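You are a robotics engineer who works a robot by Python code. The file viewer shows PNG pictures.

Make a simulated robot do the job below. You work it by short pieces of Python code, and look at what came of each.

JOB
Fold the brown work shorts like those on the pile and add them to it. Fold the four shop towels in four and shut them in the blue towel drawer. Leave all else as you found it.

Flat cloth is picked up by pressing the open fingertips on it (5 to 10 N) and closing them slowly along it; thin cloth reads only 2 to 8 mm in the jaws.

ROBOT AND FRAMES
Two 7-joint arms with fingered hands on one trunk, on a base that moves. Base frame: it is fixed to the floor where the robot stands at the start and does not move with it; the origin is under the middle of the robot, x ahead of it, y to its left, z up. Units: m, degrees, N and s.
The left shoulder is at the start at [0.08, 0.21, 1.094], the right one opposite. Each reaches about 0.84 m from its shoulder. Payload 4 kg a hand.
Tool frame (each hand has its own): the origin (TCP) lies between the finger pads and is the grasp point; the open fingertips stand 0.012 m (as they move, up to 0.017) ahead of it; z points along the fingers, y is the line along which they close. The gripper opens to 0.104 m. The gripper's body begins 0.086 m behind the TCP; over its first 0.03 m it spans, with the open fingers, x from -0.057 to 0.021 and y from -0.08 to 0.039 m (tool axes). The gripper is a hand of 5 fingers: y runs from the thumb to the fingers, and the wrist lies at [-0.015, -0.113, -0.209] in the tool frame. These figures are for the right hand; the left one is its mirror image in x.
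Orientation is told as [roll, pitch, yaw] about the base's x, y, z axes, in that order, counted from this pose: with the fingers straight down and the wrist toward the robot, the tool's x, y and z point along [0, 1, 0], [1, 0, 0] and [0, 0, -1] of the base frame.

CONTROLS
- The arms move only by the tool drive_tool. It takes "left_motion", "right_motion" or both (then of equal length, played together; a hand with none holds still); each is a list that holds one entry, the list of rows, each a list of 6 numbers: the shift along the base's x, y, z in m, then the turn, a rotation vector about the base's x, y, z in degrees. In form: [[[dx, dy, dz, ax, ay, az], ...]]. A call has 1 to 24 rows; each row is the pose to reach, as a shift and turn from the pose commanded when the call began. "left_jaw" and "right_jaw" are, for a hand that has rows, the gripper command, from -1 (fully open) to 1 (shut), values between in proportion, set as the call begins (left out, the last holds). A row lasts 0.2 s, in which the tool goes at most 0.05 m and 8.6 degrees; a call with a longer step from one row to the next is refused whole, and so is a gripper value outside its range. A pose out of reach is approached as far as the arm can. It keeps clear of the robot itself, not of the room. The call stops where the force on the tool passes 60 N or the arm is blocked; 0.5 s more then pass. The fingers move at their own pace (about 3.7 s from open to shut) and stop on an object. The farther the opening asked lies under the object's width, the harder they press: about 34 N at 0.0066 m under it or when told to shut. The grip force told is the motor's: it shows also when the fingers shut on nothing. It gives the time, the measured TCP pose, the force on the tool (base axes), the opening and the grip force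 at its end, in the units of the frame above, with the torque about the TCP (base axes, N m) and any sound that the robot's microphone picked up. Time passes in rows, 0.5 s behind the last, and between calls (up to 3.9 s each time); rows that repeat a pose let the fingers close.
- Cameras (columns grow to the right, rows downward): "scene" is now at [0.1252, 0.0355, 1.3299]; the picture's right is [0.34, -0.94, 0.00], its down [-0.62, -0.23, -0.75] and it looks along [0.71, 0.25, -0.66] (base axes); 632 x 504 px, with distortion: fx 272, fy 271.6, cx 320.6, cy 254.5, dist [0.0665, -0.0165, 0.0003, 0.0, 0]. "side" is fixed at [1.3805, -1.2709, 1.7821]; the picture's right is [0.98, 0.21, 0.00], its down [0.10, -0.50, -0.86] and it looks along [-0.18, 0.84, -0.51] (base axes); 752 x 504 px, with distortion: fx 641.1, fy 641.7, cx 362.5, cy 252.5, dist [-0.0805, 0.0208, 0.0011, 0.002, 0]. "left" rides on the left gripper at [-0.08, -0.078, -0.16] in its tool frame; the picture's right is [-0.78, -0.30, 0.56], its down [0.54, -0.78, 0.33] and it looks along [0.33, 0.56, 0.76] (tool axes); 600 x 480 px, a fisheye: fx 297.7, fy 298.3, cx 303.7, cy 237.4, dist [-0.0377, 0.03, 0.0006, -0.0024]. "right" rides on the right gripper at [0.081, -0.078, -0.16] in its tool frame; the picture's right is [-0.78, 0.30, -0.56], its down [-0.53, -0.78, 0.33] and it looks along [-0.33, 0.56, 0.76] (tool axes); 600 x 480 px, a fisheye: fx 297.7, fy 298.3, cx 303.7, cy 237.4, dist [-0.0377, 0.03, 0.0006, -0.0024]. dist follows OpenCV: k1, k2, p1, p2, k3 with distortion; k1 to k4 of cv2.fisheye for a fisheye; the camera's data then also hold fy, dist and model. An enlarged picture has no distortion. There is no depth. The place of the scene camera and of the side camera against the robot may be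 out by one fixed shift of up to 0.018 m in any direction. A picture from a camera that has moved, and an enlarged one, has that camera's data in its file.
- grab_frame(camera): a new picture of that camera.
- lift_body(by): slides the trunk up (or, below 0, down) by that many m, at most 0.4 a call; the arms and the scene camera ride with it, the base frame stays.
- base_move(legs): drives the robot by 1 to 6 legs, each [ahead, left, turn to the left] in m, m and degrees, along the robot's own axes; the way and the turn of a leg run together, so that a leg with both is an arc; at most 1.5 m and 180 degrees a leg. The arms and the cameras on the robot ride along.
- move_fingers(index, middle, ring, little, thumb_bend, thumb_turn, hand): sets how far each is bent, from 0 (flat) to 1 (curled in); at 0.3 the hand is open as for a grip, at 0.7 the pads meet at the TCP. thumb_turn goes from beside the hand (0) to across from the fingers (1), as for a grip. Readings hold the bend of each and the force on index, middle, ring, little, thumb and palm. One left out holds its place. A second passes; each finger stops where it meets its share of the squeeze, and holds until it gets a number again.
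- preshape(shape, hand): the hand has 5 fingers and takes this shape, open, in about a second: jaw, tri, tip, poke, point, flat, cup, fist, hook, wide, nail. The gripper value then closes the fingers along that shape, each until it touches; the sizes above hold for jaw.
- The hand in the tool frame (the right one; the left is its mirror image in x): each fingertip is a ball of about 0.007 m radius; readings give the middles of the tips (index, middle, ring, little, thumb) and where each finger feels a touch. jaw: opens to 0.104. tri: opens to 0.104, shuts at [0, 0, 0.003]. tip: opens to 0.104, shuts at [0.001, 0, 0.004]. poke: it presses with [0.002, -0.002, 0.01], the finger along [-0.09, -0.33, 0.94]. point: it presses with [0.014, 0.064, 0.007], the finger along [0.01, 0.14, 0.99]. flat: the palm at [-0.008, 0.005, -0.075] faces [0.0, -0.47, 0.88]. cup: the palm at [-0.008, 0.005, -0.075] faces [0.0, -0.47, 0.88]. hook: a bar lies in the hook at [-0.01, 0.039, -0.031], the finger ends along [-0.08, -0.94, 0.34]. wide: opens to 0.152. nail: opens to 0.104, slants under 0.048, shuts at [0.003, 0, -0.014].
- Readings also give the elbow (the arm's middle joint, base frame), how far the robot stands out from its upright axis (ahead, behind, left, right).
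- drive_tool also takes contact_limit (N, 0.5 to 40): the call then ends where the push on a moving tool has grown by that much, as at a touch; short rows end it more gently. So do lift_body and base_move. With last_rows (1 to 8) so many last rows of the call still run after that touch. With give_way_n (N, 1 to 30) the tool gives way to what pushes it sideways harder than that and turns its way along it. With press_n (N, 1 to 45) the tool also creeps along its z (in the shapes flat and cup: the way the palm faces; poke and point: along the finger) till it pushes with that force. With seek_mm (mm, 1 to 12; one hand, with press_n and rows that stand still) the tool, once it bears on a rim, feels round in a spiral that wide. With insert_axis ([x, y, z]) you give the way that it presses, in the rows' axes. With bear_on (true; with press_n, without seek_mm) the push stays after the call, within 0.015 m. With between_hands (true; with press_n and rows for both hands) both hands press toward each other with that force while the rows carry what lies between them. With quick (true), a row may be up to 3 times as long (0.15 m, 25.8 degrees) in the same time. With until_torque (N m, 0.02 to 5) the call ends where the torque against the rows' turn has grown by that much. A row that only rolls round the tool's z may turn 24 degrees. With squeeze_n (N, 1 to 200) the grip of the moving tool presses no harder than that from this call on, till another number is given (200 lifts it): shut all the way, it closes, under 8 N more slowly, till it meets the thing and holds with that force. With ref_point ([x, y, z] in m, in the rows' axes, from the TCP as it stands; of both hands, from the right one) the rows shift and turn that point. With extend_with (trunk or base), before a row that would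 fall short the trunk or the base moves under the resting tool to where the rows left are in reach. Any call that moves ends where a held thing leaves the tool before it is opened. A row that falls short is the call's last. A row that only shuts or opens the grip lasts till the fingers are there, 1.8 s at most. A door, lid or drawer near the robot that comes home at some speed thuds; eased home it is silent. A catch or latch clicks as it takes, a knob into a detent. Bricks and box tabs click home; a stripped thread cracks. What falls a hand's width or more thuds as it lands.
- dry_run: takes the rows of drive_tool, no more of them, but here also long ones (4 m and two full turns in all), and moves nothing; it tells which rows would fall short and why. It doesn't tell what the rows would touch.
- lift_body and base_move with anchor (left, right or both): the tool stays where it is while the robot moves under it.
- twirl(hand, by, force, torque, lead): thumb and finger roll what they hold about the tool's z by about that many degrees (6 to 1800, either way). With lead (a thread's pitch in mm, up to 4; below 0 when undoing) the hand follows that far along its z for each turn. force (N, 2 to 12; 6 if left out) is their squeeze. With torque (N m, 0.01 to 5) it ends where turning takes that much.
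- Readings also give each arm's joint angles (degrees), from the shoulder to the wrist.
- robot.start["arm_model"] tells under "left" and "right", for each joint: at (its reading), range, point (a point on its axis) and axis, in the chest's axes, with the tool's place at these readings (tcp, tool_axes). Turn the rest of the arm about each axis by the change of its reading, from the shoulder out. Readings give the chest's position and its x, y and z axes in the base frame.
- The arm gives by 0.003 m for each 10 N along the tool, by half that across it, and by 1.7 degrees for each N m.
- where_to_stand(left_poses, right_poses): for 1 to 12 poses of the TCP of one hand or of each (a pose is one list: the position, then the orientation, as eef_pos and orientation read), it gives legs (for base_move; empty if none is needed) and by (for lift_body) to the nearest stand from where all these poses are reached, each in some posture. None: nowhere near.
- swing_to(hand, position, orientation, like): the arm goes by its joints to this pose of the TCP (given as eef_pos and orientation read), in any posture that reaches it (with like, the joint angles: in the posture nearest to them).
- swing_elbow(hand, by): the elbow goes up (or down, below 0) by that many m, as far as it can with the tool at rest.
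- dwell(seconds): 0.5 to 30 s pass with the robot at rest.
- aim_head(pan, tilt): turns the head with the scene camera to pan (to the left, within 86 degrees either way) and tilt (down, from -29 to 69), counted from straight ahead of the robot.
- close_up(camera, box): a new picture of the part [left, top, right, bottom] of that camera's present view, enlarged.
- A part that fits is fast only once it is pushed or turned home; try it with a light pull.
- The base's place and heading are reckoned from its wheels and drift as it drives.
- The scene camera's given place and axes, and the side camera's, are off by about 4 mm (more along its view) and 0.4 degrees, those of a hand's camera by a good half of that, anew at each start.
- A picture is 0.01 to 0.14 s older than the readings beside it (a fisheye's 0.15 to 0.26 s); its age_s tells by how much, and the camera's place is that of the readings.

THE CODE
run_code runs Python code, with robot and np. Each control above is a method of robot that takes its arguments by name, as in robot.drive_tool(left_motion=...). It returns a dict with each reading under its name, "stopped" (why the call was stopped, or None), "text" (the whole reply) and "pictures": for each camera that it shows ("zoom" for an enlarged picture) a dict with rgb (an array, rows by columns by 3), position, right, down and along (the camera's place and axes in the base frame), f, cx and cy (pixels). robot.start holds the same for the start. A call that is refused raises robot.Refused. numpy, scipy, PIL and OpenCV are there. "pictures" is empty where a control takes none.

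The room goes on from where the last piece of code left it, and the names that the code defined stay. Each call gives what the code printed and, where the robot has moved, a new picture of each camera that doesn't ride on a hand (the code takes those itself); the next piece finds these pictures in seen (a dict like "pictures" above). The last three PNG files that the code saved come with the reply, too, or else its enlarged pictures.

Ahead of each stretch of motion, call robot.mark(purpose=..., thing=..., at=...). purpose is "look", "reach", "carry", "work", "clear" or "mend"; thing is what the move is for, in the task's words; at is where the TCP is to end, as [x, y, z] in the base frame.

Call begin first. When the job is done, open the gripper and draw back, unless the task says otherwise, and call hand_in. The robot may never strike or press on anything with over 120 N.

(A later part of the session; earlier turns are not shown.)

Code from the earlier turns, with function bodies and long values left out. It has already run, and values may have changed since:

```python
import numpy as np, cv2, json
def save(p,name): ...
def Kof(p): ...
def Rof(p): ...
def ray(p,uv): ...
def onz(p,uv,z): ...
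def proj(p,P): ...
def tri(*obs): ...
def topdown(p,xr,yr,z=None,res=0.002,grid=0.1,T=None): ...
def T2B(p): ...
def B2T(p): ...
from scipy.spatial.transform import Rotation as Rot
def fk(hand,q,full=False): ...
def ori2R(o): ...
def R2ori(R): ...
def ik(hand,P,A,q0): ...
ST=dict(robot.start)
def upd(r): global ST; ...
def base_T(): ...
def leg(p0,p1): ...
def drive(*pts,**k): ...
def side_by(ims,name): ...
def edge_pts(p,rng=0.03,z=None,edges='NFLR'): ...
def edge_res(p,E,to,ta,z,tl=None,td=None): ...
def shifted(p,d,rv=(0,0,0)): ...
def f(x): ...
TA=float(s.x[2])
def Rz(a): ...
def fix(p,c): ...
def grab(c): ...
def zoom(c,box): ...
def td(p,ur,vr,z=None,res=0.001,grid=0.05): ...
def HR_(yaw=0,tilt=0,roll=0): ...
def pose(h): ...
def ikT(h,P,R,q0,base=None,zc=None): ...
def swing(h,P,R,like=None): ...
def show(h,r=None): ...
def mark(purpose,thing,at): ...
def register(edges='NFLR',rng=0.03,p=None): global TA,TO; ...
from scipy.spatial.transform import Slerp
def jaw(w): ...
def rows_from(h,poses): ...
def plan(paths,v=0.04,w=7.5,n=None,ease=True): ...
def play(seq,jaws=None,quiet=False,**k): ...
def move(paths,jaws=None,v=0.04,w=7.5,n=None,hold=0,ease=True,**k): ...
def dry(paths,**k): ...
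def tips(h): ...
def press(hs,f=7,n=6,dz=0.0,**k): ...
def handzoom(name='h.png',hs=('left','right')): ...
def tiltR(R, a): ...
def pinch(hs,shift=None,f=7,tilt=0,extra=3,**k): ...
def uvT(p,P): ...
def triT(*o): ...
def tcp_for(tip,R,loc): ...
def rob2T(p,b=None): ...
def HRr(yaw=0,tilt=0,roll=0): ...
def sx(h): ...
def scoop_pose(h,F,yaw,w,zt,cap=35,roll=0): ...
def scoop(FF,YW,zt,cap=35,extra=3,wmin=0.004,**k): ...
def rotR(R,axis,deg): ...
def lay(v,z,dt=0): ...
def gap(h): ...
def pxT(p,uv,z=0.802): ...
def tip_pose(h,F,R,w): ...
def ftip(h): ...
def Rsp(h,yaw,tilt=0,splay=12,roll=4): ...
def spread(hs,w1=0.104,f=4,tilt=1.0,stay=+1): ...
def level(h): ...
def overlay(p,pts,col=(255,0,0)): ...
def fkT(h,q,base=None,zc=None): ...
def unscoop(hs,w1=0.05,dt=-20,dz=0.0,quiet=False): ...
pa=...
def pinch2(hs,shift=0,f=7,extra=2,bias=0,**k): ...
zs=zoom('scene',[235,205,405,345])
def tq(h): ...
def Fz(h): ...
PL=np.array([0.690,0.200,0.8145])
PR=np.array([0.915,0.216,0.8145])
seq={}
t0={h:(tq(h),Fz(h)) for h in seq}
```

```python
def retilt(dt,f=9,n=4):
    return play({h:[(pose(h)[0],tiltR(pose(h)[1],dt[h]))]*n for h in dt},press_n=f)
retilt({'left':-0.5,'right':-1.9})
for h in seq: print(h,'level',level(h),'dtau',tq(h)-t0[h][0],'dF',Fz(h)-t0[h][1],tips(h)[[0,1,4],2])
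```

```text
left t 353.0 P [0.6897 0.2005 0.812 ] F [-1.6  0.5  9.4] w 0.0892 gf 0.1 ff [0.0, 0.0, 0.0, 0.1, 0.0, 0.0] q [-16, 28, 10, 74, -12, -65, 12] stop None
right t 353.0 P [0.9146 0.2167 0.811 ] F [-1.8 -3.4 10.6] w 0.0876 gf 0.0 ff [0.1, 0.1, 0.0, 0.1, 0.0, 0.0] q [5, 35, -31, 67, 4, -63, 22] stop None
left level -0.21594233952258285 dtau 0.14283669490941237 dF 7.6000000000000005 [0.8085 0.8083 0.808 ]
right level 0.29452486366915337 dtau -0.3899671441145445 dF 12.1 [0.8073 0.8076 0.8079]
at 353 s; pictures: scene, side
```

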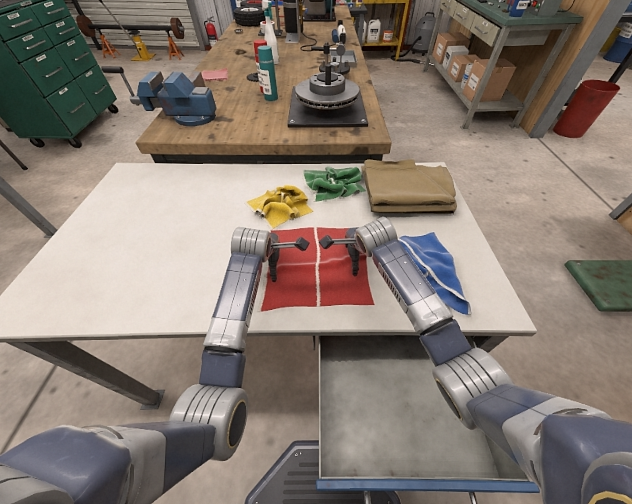

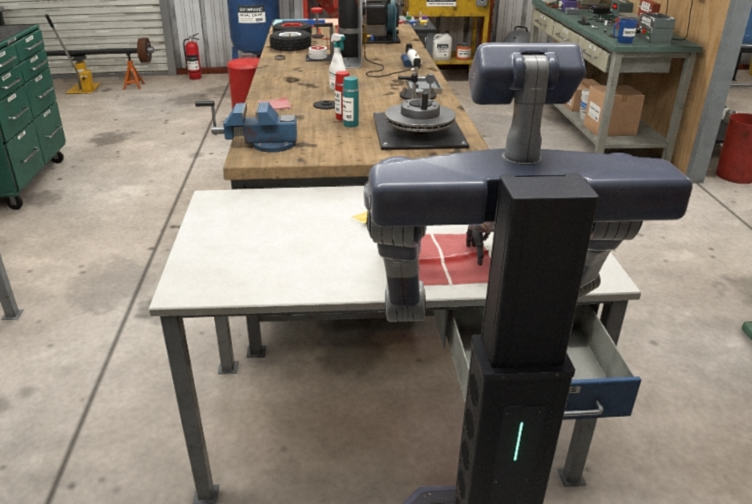

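```python
def shut(dt,f=9,shift=0,extra=2,**k):
    seq={};n=int(np.ceil(max(ST[h+'_gripper_width'] for h in dt)/0.0056))
    for h in dt:
        P,R=pose(h);y=R[:,1].copy();y[2]=0;y/=np.linalg.norm(y)
        sh=(shift[h] if isinstance(shift,dict) else shift);d=y*sh*(ST[h+'_gripper_width']-0.006)/2
        seq[h]=[(P+d*min(1,(i+1)/n),tiltR(R,dt[h])) for i in range(n+extra)]
    r=play(seq,{h:0 for h in dt},press_n=f,**k);print({h:gap(h) for h in dt});return r
mark('work','red shop towel',PR)
shut({'left':-0.1,'right':0.4})
zs=zoom('scene',[235,205,405,345]);save(zs,'z1.png')
side_by([grab('left'),grab('right')],'h.png')
td(zs,(0.6,1.02),(-0.02,0.40),z=0.802,res=0.0007).save('t1.png')
```

```text
left t 357.1 P [0.6902 0.2005 0.8124] F [-0.7 -0.3  8.4] w 0.0 gf 33.4 ff [0.0, 0.0, 0.1, 0.0, 0.0, 0.1] q [-16, 28, 10, 74, -12, -65, 12] stop None
right t 357.1 P [0.9146 0.2158 0.8112] F [-0.3 -0.7  7. ] w 0.0018 gf 34.3 ff [0.0, 0.1, 0.0, 0.0, 0.0, 0.0] q [5, 35, -31, 67, 5, -63, 22] stop None
{'left': (0.0153, 0.014), 'right': (0.0138, 0.0132)}
at 358 s; pictures: scene, side, z1.png, h.png, t1.png
```

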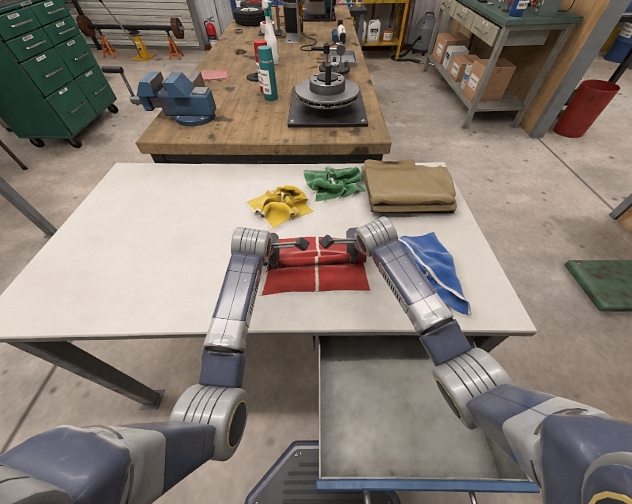

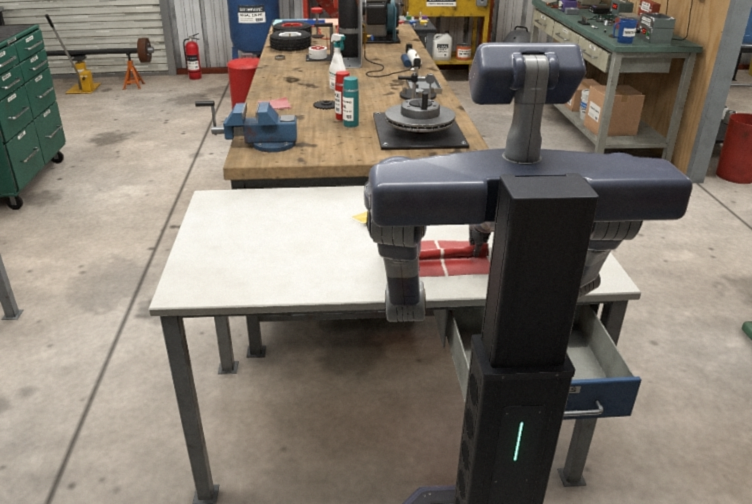

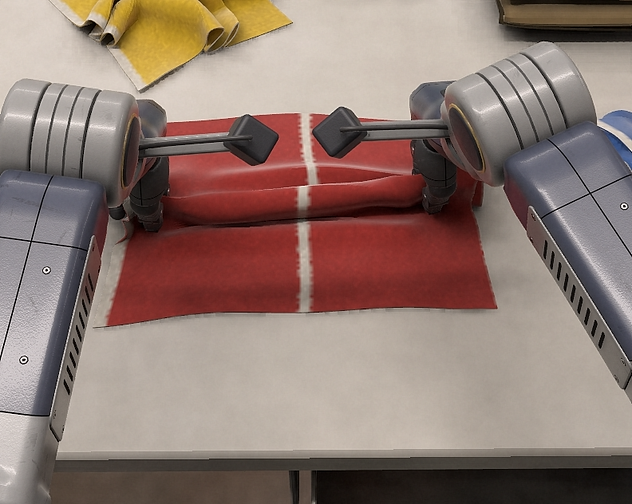

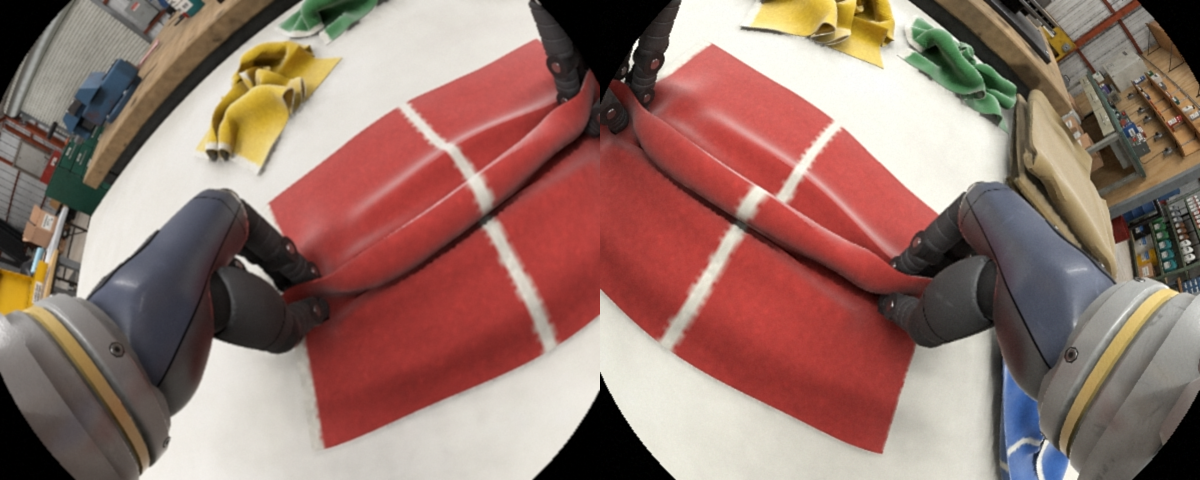

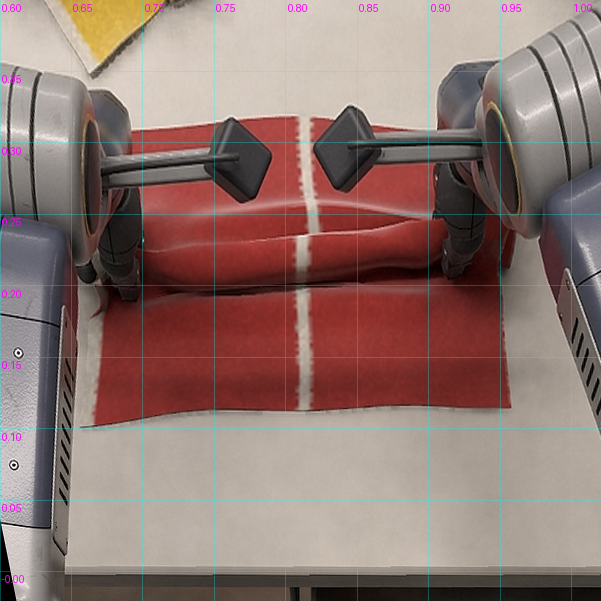

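```python
uL,uR=0.689,0.916
def both(v,z,t,uL=uL,uR=uR,yaw=0): return {'left':((uL,v,z),HR_(yaw,t)),'right':((uR,v,z),HR_(yaw,t))}
def seqW(W): return {h:[w[h] for w in W] for h in('left','right')}
mark('work','red shop towel',(uR,0.14,0.822))
W=[both(0.215,0.88,8,yaw=2),both(0.26,0.94,28),both(0.315,0.945,45)]
d=dry(seqW(W))
move(seqW(W),v=0.028,w=6)
print(gap('left'),gap('right'))
zs=zoom('scene',[235,165,405,305]);save(zs,'z1.png')
side_by([grab('left'),grab('right')],'h.png')
```

```text
every row is in reach
left fingertips at the last pose, as now bent (base frame): [[1.124, 0.438, 0.939], [1.108, 0.43, 0.939], [1.092, 0.422, 0.939], [1.081, 0.411, 0.949], [1.121, 0.426, 0.93]]
right fingertips at the last pose, as now bent (base frame): [[1.328, 0.498, 0.938], [1.347, 0.501, 0.937], [1.362, 0.504, 0.94], [1.372, 0.527, 0.976], [1.337, 0.49, 0.93]]
left t 360.3 P [0.6893 0.3151 0.9393] F [ 0.1  1.1 -1. ] w 0.0 gf 33.5 ff [0.0, 0.0, 0.1, 0.1, 0.0, 0.0] q [-16, 27, 11, 73, -20, -19, 15] stop None
right t 360.3 P [0.9162 0.3153 0.9396] F [-0.6 -1.1 -1. ] w 0.0 gf 33.6 ff [0.1, 0.0, 0.0, 0.0, 0.1, 0.0] q [2, 31, -26, 70, -41, -28, 54] stop None
(0.0147, 0.0111) (0.0138, 0.0076)
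at 361 s; pictures: scene, side, z1.png, h.png
```

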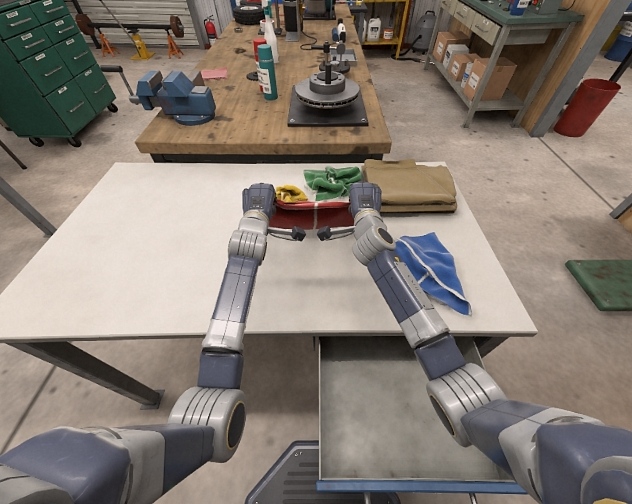

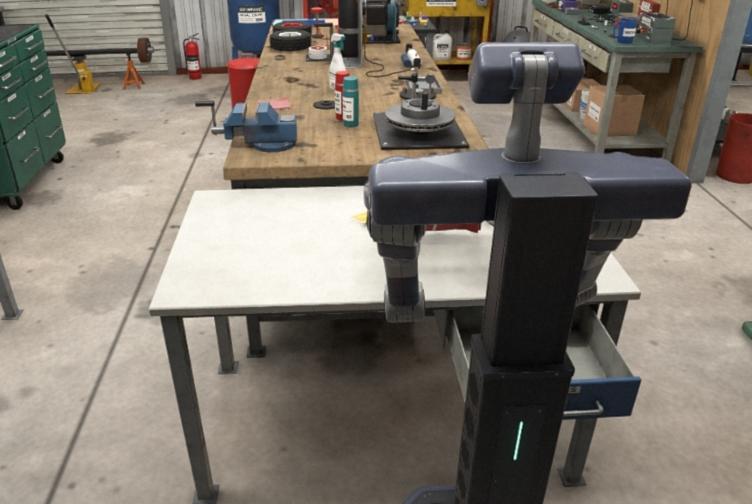

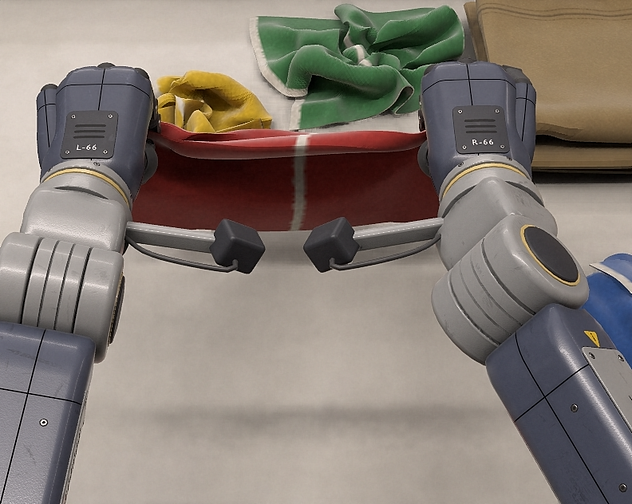

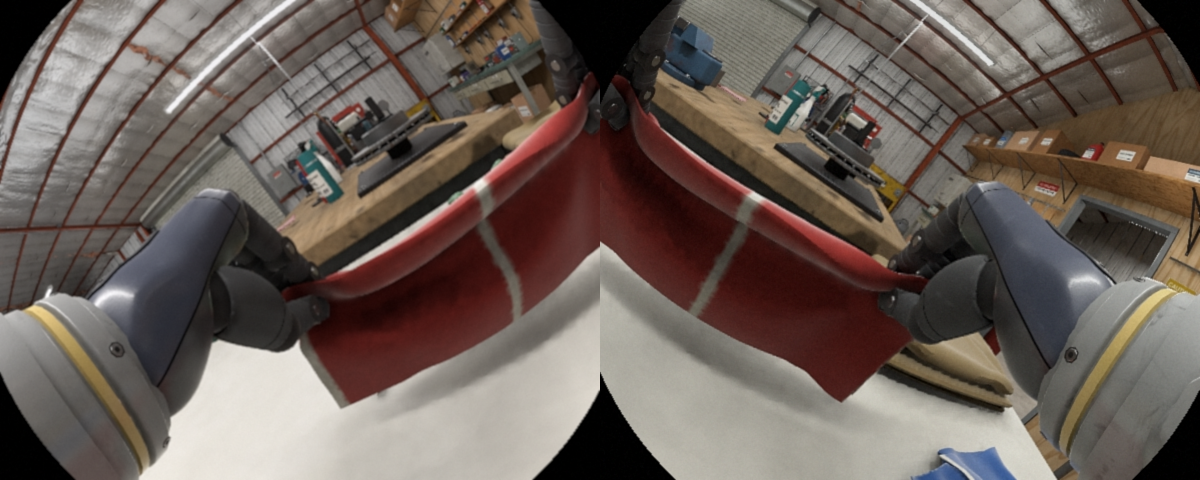

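```python
W=[both(0.295,0.905,45),both(0.235,0.858,44),both(0.18,0.83,40),both(0.145,0.822,36)]
d=dry(seqW(W))
move(seqW(W),v=0.02,w=4)
a=zoom('scene',[235,215,405,335])
mark('clear','red shop towel',(0.95,0.10,0.90))
unscoop(['left','right'],0.06,-30,-0.008)
print(tips('left')[[0,1,4]],tips('right')[[0,1,4]])
b=zoom('scene',[235,215,405,335])
side_by([a,b],'z1.png')
side_by([grab('left'),grab('right')],'h.png')
```

```text
every row is in reach
left fingertips at the last pose, as now bent (base frame): [[1.173, 0.275, 0.82], [1.156, 0.266, 0.82], [1.141, 0.259, 0.821], [1.13, 0.25, 0.833], [1.171, 0.262, 0.814]]
right fingertips at the last pose, as now bent (base frame): [[1.377, 0.337, 0.821], [1.397, 0.338, 0.818], [1.412, 0.341, 0.822], [1.42, 0.368, 0.853], [1.386, 0.327, 0.815]]
left t 364.0 P [0.6883 0.1442 0.8218] F [0.3 2.1 0. ] w 0.0 gf 34.1 ff [0.0, 0.0, 0.1, 0.1, 0.0, 0.0] q [-48, -6, 31, 92, -47, -22, 52] stop None
right t 364.0 P [0.916  0.1444 0.8223] F [-1.9  0.2  0.3] w 0.0 gf 33.6 ff [0.1, 0.1, 0.0, 0.0, 0.0, 0.0] q [0, -2, -22, 90, -54, -26, 57] stop None
left t 366.7 P [0.6886 0.1147 0.8157] F [-0.4  1.   2.5] w 0.0601 gf 0.0 ff [0.0, 0.0, 0.0, 0.0, 1.8, 0.0] q [-44, 9, 37, 98, -11, -62, 7] stop None
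right t 366.7 P [0.9161 0.1155 0.8151] F [-1.5  0.   0.9] w 0.0577 gf 0.0 ff [0.0, 0.1, 0.1, 0.0, 0.7, 0.0] q [0, 11, -21, 95, -12, -64, 24] stop None
[[0.6946 0.1521 0.8155]
 [0.6774 0.1513 0.8154]
 [0.6885 0.0768 0.8088]] [[0.9102 0.1524 0.8156]
 [0.9266 0.1529 0.8154]
 [0.9167 0.0787 0.8091]]
at 367 s; pictures: scene, side, z1.png, h.png
```

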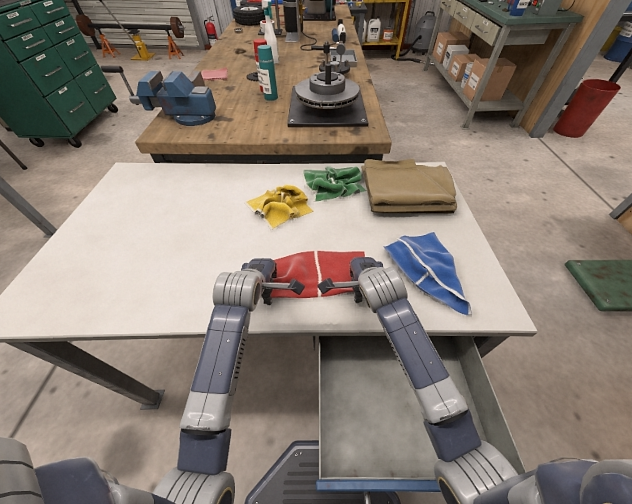

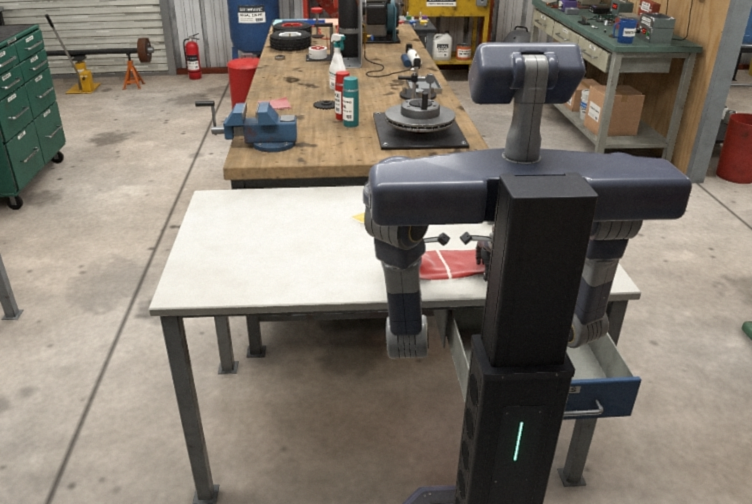

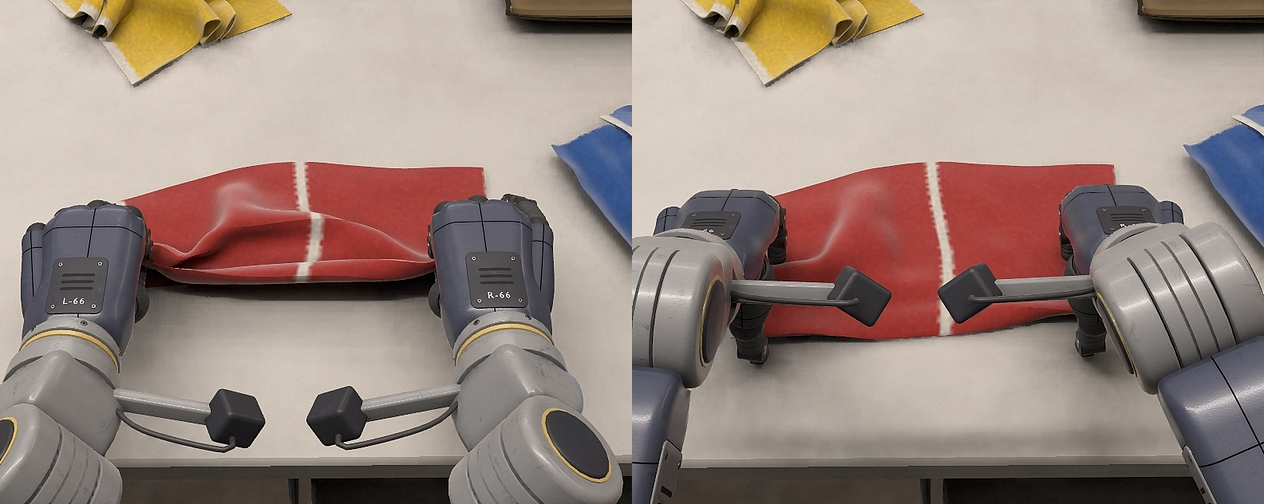

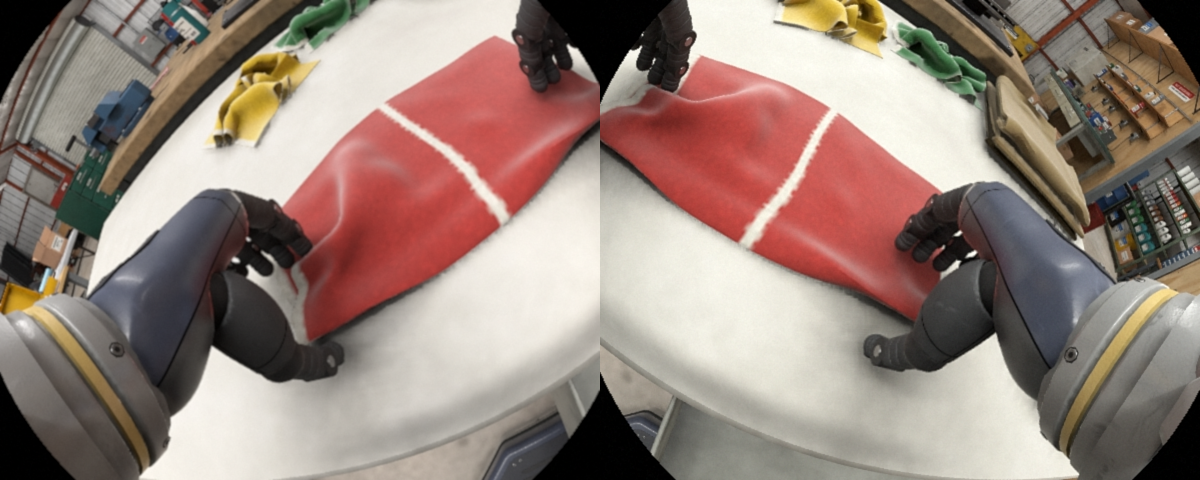

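```python
PLc,RLc=pose('left');PRc,RRc=pose('right')
move({'left':[(PLc+[0,0,0.035],None),((0.60,0.11,0.90),HR_(-15,3))],'right':[(PRc+[0,0,0.035],None),((0.97,0.11,0.92),HR_(25,3))]},v=0.03)
zs=zoom('scene',[240,215,395,335]);save(zs,'z1.png')
pl,pr=grab('left'),grab('right')
side_by([pl,pr],'h.png')
side_by([td(p,(0.6,1.0),(0.02,0.32),z=0.804,res=0.0007) for p in (zs,pl,pr)],'t1.png')
```

```text
left t 368.5 P [0.6    0.1103 0.9002] F [0.2 0.8 0.2] w 0.0608 gf 0.0 ff [0.0, 0.0, 0.0, 0.0, 0.0, 0.0] q [-24, 24, 44, 104, 6, -88, -35] stop None
right t 368.5 P [0.97   0.1099 0.9203] F [ 0.7 -1.4 -2.2] w 0.0598 gf 0.0 ff [0.1, 0.0, 0.1, 0.1, 0.0, 0.0] q [15, 24, -18, 104, 21, -88, -15] stop None
at 368 s; pictures: scene, side, z1.png, h.png, t1.png
```

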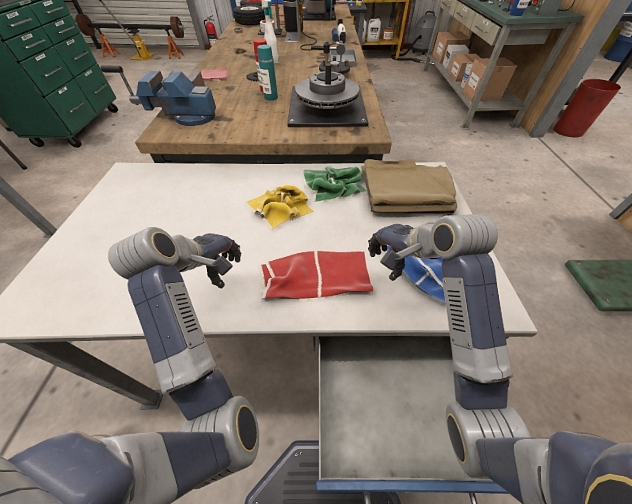

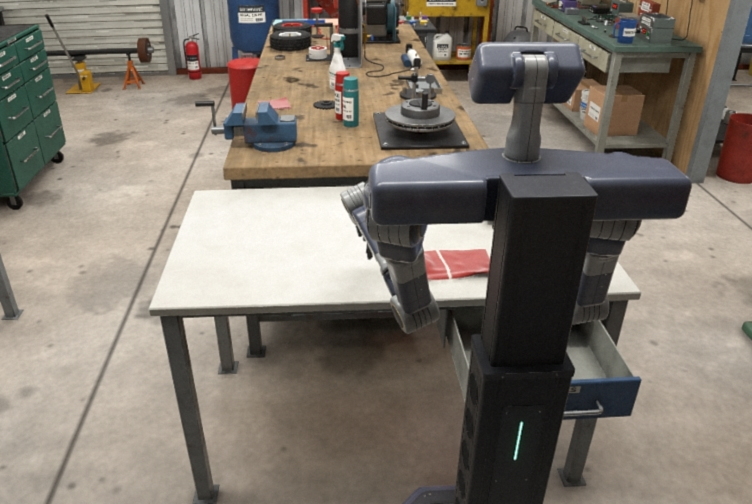

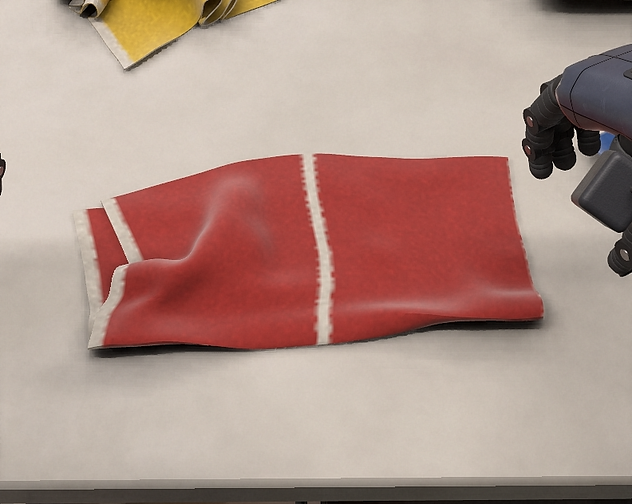

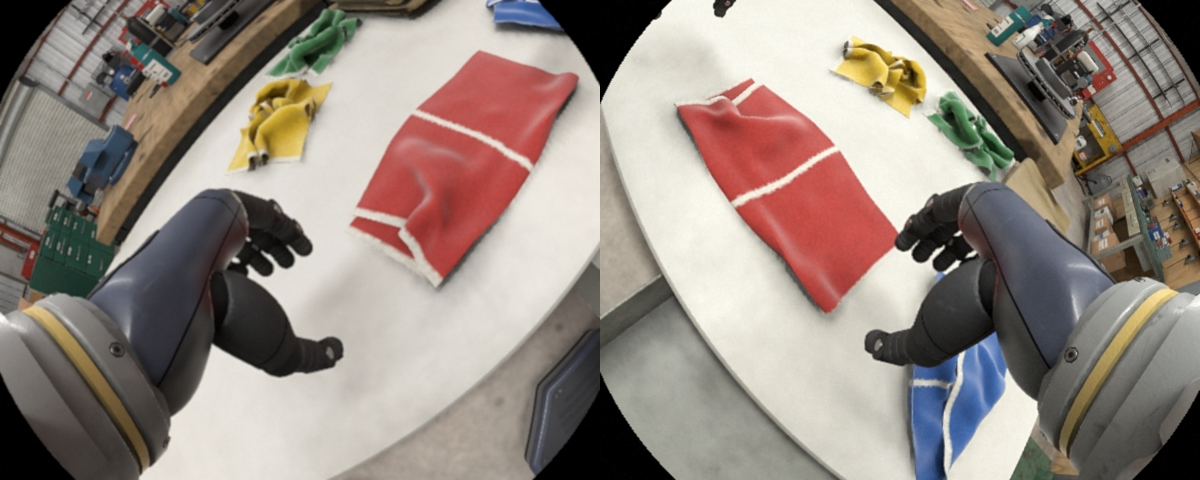

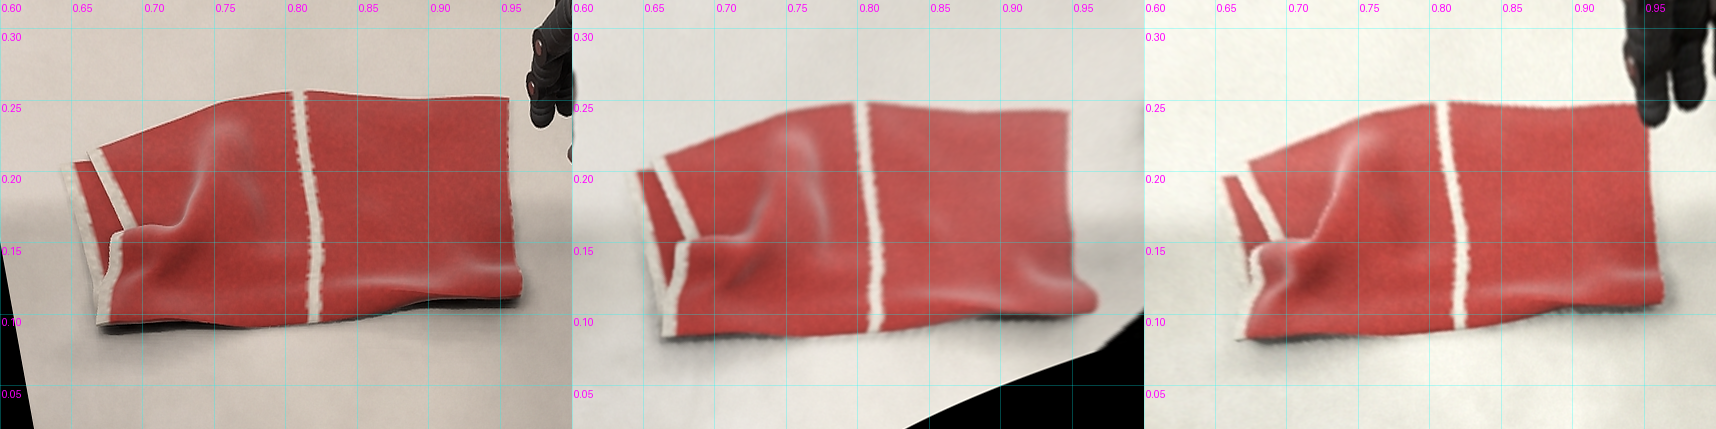

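```python
R=HR_(12,0.3);P,R=tip_pose('left',(0.688,0.196,0.8115),R,0.036)
mark('mend','red shop towel',P)
move({'left':[(P+[-0.015,-0.005,0.04],HR_(6,1)),(P,R)]},{'left':0.036},v=0.025,n=6)
t0=(tq('left'),Fz('left'))
press(['left'],7,n=3)
print(tips('left')[[0,1,4]],'lever',(tq('left')-t0[0])/(Fz('left')-t0[1]))
a=zoom('left',[200,170,450,390])
spread(['left'],f=7,tilt=0.3)
print(tips('left')[[0,1,4]])
side_by([a,zoom('left',[200,170,450,410]),zoom('right',[30,40,200,200])],'h.png')
```

```text
left t 370.4 P [0.6956 0.1716 0.8149] F [-0.8 -0.2  1. ] w 0.0374 gf 0.0 ff [0.0, 0.0, 0.0, 0.1, 0.0, 0.0] q [-41, 28, 40, 81, -27, -66, 14] stop None
left t 371.5 P [0.6963 0.1724 0.8135] F [-0.4 -0.6  8.8] w 0.0351 gf 5.7 ff [0.0, 0.1, 0.1, 0.0, 0.0, 0.0] q [-41, 28, 40, 80, -26, -66, 14] stop None
[[0.6961 0.1973 0.8097]
 [0.6801 0.1933 0.81  ]
 [0.7004 0.1482 0.81  ]] lever 0.017561106007143633
left t 375.4 P [0.7025 0.142  0.8122] F [-1.5  2.7  8.3] w 0.0944 gf 0.1 ff [0.0, 0.0, 0.0, 0.0, 0.0, 0.0] q [-46, 21, 40, 87, -26, -67, 18] stop None
[[0.6987 0.1912 0.8081]
 [0.68   0.1957 0.8096]
 [0.7142 0.0841 0.8086]]
at 377 s; pictures: scene, side, h.png
```

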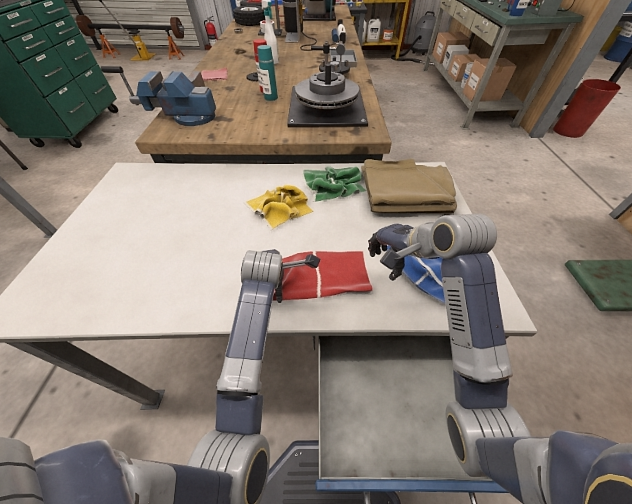

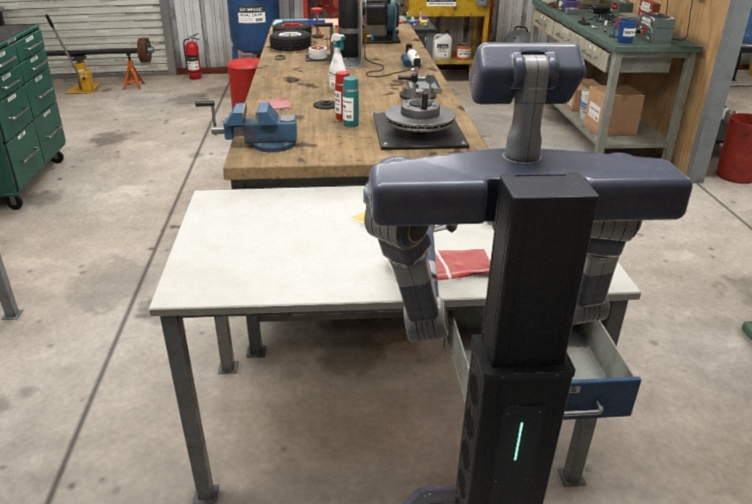

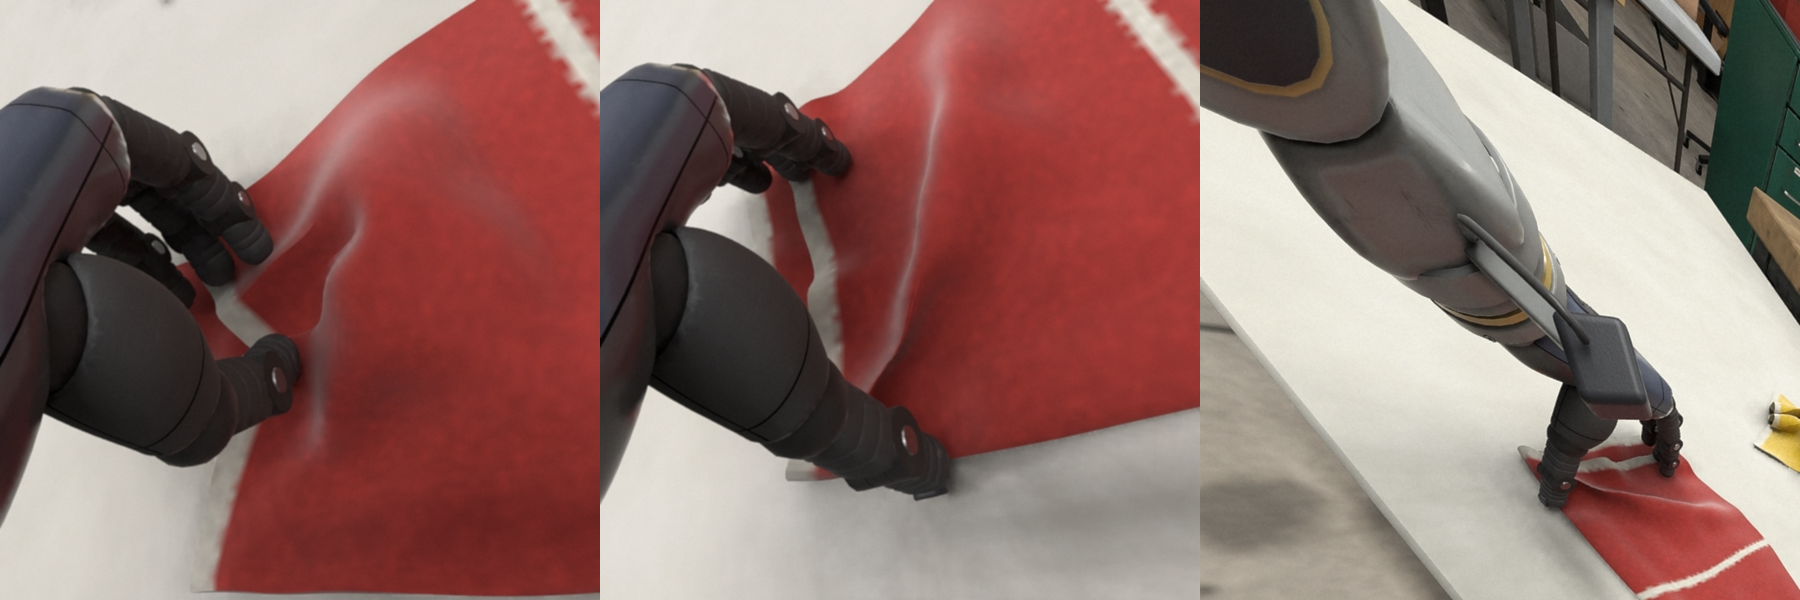

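```python
show('left'); show('right')
```

```text
left t 375.4 P [0.7025 0.142  0.8122] F [-1.5  2.7  8.3] w 0.0944 gf 0.1 ff [0.0, 0.0, 0.0, 0.0, 0.0, 0.0] q [-46, 21, 40, 87, -26, -67, 18] stop None
right t 375.4 P [0.9704 0.1097 0.9201] F [-0.2 -1.4 -1.6] w 0.0598 gf 0.0 ff [0.1, 0.1, 0.1, 0.0, 0.0, 0.0] q [15, 24, -18, 104, 21, -88, -15] stop None
at 377 s; pictures: none, as the robot has not moved
```

```python
p=grab('scene'); s=grab('side')
save(p,'scene.png'); save(s,'side.png')
```

```text
at 380 s; pictures: scene.png, side.png
```

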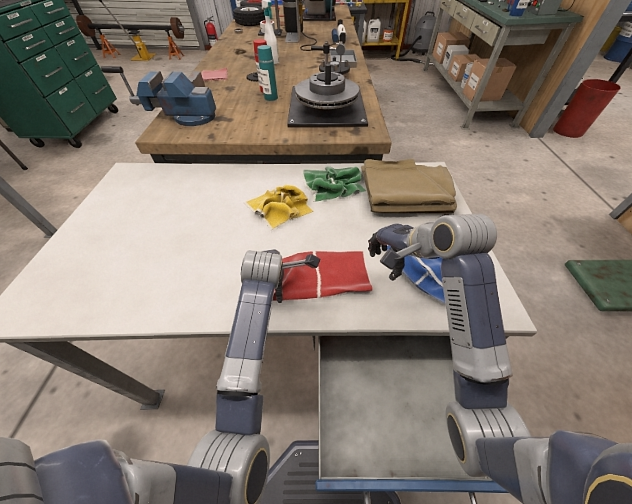

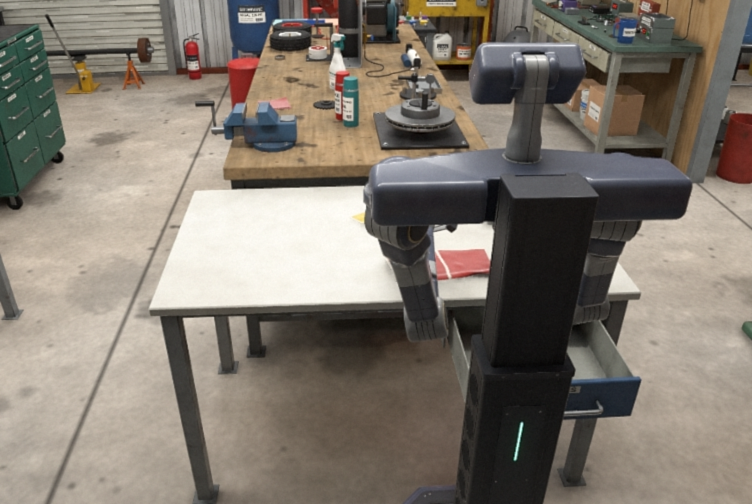

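```python
P,R=pose('left')
path={'left':[(P+[0,0,0.035],R),((0.70,0.12,0.93),HR_(-25,0))]}
r=dry(path)
if 'every row is in reach' in r['text']:
    mark('clear','red shop towel',(0.70,0.12,0.93))
    move(path,{'left':0.05})
p=grab('scene')
z=zoom('scene',[240,220,400,330])
save(z,'z.png')
im=td(z,(0.58,1.04),(0.02,0.34),z=0.803,res=0.0006)
print(type(im))
save(im,'td.png')
save(grab('left'),'l.png')
```

```text
every row is in reach
left fingertips at the last pose, as now bent (base frame): [[1.198, 0.293, 0.919], [1.184, 0.305, 0.92], [1.167, 0.307, 0.924], [1.152, 0.307, 0.943], [1.178, 0.187, 0.925]]
left t 384.2 P [0.6991 0.1181 0.9257] F [0.9 0.1 0.9] w 0.0497 gf 0.0 ff [0.0, 0.1, 0.0, 0.0, 0.0, 0.0] q [-32, 32, 36, 101, -1, -95, -30] stop None
<class 'PIL.Image.Image'>
Traceback (most recent call last):
  File "code94", line 12, in <module>
    save(im,'td.png')
    ~~~~^^^^^^^^^^^^^
  File "code1", line 8, in save
    Image.fromarray(p['rgb']).save(name)
                    ~^^^^^^^
TypeError: 'Image' object is not subscriptable
at 384 s; pictures: scene, side, z.png
```

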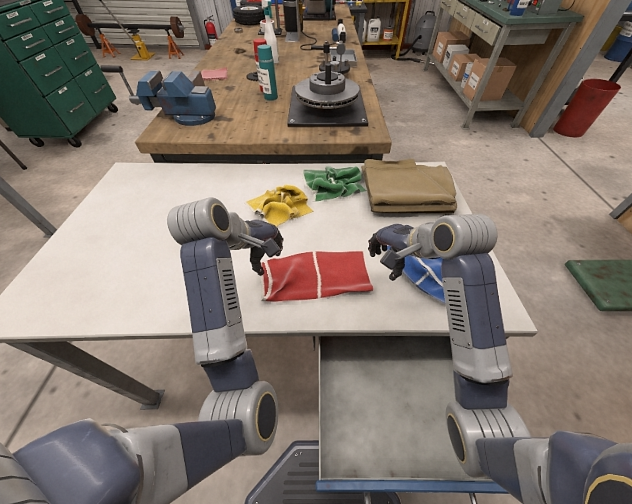

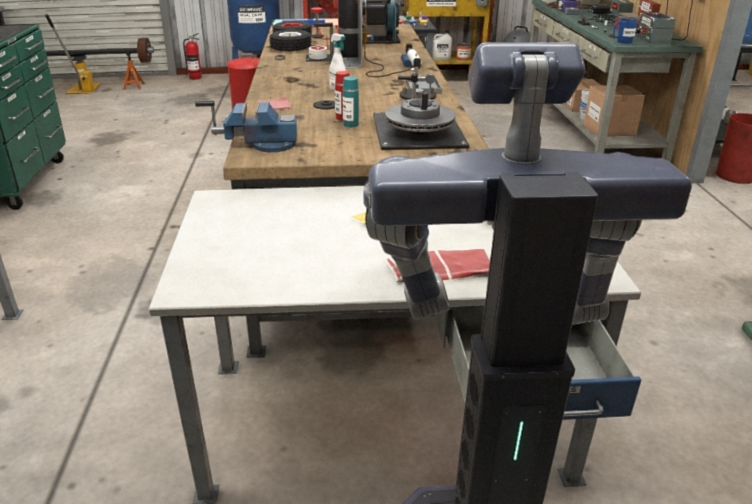

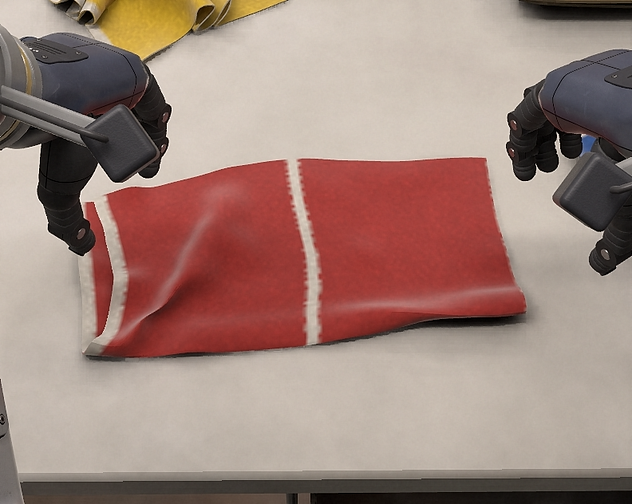

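```python
im.save('td.png')
save(grab('left'),'l.png'); save(grab('right'),'r.png')
```

```text
at 384 s; pictures: td.png, l.png, r.png
```

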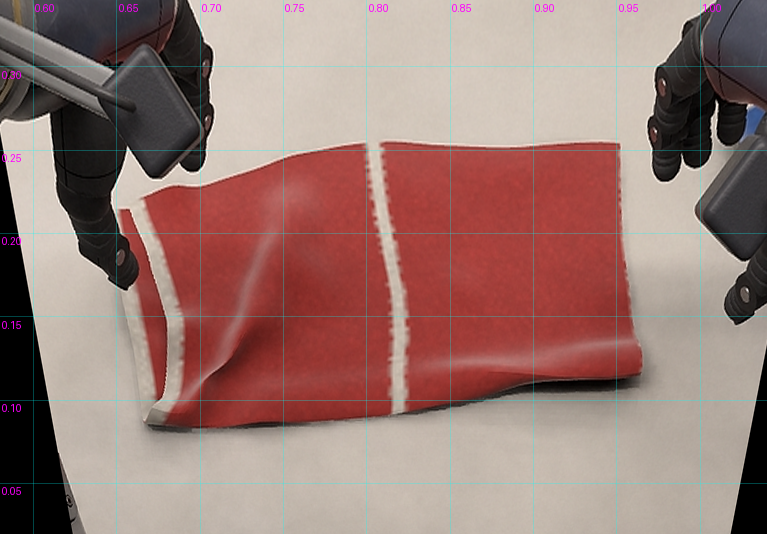

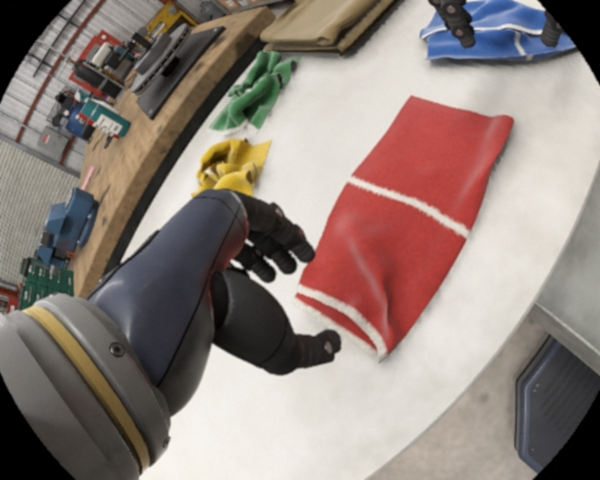

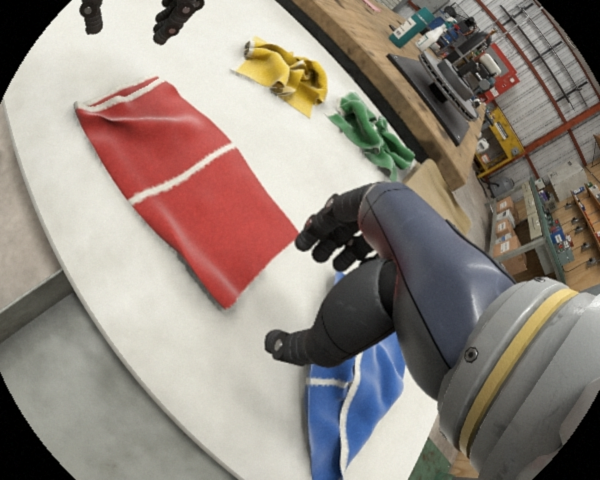

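```python
C=np.array([0.811,0.172,0.0])
Rp=HR_(-84,0.6)
app=[((0.79,0.165,0.89),HR_(-70,0)),((0.811,0.172,0.835),Rp),((0.811,0.172,0.815),Rp)]
dry({'left':app})
for yaw,t in [(-45,45),(-35,45),(-55,45),(-25,45)]:
    y=np.array([-np.sin(np.radians(yaw)),np.cos(np.radians(yaw)),0])
    S=np.array([0.84,0.25,0])
    lay=[((0.811,0.18,0.90),HR_(-80,5)),(S+[0,0,0.925],HR_(yaw,50)),(S-y*0.10+[0,0,0.865],HR_(yaw,52)),(S-y*0.17+[0,0,0.83],HR_(yaw,47)),(S-y*0.24+[0,0,0.818],HR_(yaw,t))]
    print(yaw,np.round(lay[-1][0],3)); dry({'left':app+lay})
```

```text
every row is in reach
left fingertips at the last pose, as now bent (base frame): [[1.31, 0.336, 0.811], [1.303, 0.352, 0.811], [1.297, 0.368, 0.815], [1.293, 0.381, 0.827], [1.247, 0.316, 0.811]]
-45 [0.67  0.08  0.818]
every row is in reach
left fingertips at the last pose, as now bent (base frame): [[1.187, 0.22, 0.837], [1.172, 0.228, 0.837], [1.156, 0.234, 0.841], [1.14, 0.235, 0.85], [1.16, 0.182, 0.792]]
-35 [0.702 0.053 0.818]
every row is in reach
left fingertips at the last pose, as now bent (base frame): [[1.222, 0.206, 0.837], [1.206, 0.212, 0.837], [1.189, 0.215, 0.841], [1.173, 0.213, 0.85], [1.202, 0.164, 0.792]]
-55 [0.643 0.112 0.818]
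every row is in reach
left fingertips at the last pose, as now bent (base frame): [[1.155, 0.24, 0.837], [1.142, 0.25, 0.837], [1.127, 0.259, 0.841], [1.112, 0.262, 0.85], [1.122, 0.207, 0.792]]
-25 [0.739 0.032 0.818]
every row is in reach
left fingertips at the last pose, as now bent (base frame): [[1.258, 0.199, 0.837], [1.242, 0.201, 0.837], [1.225, 0.202, 0.841], [1.21, 0.197, 0.85], [1.246, 0.154, 0.792]]
at 384 s; pictures: scene, side
```

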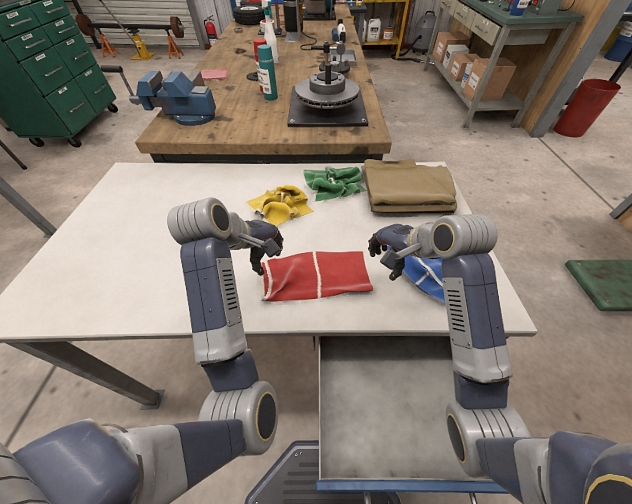

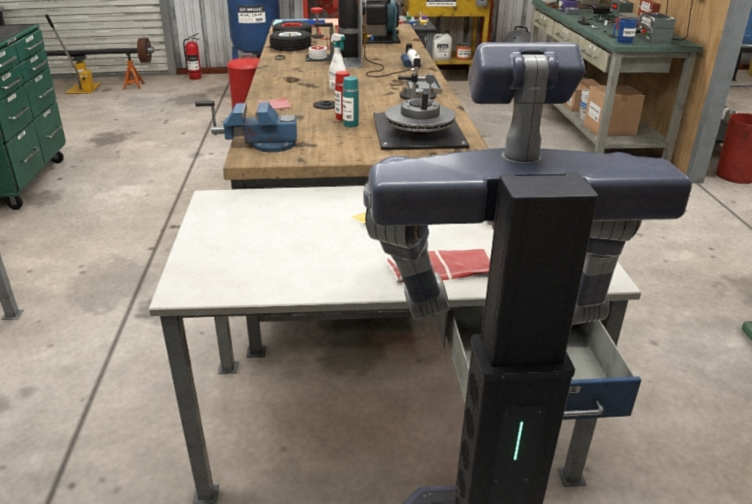

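```python
mark('reach','red shop towel',(0.811,0.172,0.815))
move({'left':[((0.79,0.165,0.89),HR_(-70,0)),((0.811,0.172,0.826),Rp)]},{'left':0.088},hold=1)
t0=tq('left');F0=Fz('left')
press(['left'],f=9,n=6,dz=-0.009)
print('lever',(tq('left')-t0)/(Fz('left')-F0), np.round(tips('left'),4))
save(grab('right'),'r.png'); save(grab('left'),'l.png')
```

```text
left t 386.9 P [0.8118 0.1717 0.825 ] F [-0.3  1.4 -0.2] w 0.0889 gf 0.1 ff [0.1, 0.0, 0.0, 0.0, 0.0, 0.1] q [-20, 48, 27, 48, 18, -88, -83] stop None
left t 388.3 P [0.8122 0.1722 0.8118] F [-0.5 -0.9  8.3] w 0.0871 gf 0.0 ff [0.1, 0.1, 0.0, 0.1, 0.1, 0.0] q [-20, 48, 26, 46, 18, -86, -84] stop None
lever 0.003977295904973632 [[0.8643 0.1722 0.808 ]
 [0.862  0.1884 0.8084]
 [0.8595 0.2059 0.8131]
 [0.8555 0.2186 0.8279]
 [0.7603 0.1666 0.808 ]]
at 388 s; pictures: scene, side, r.png, l.png
```

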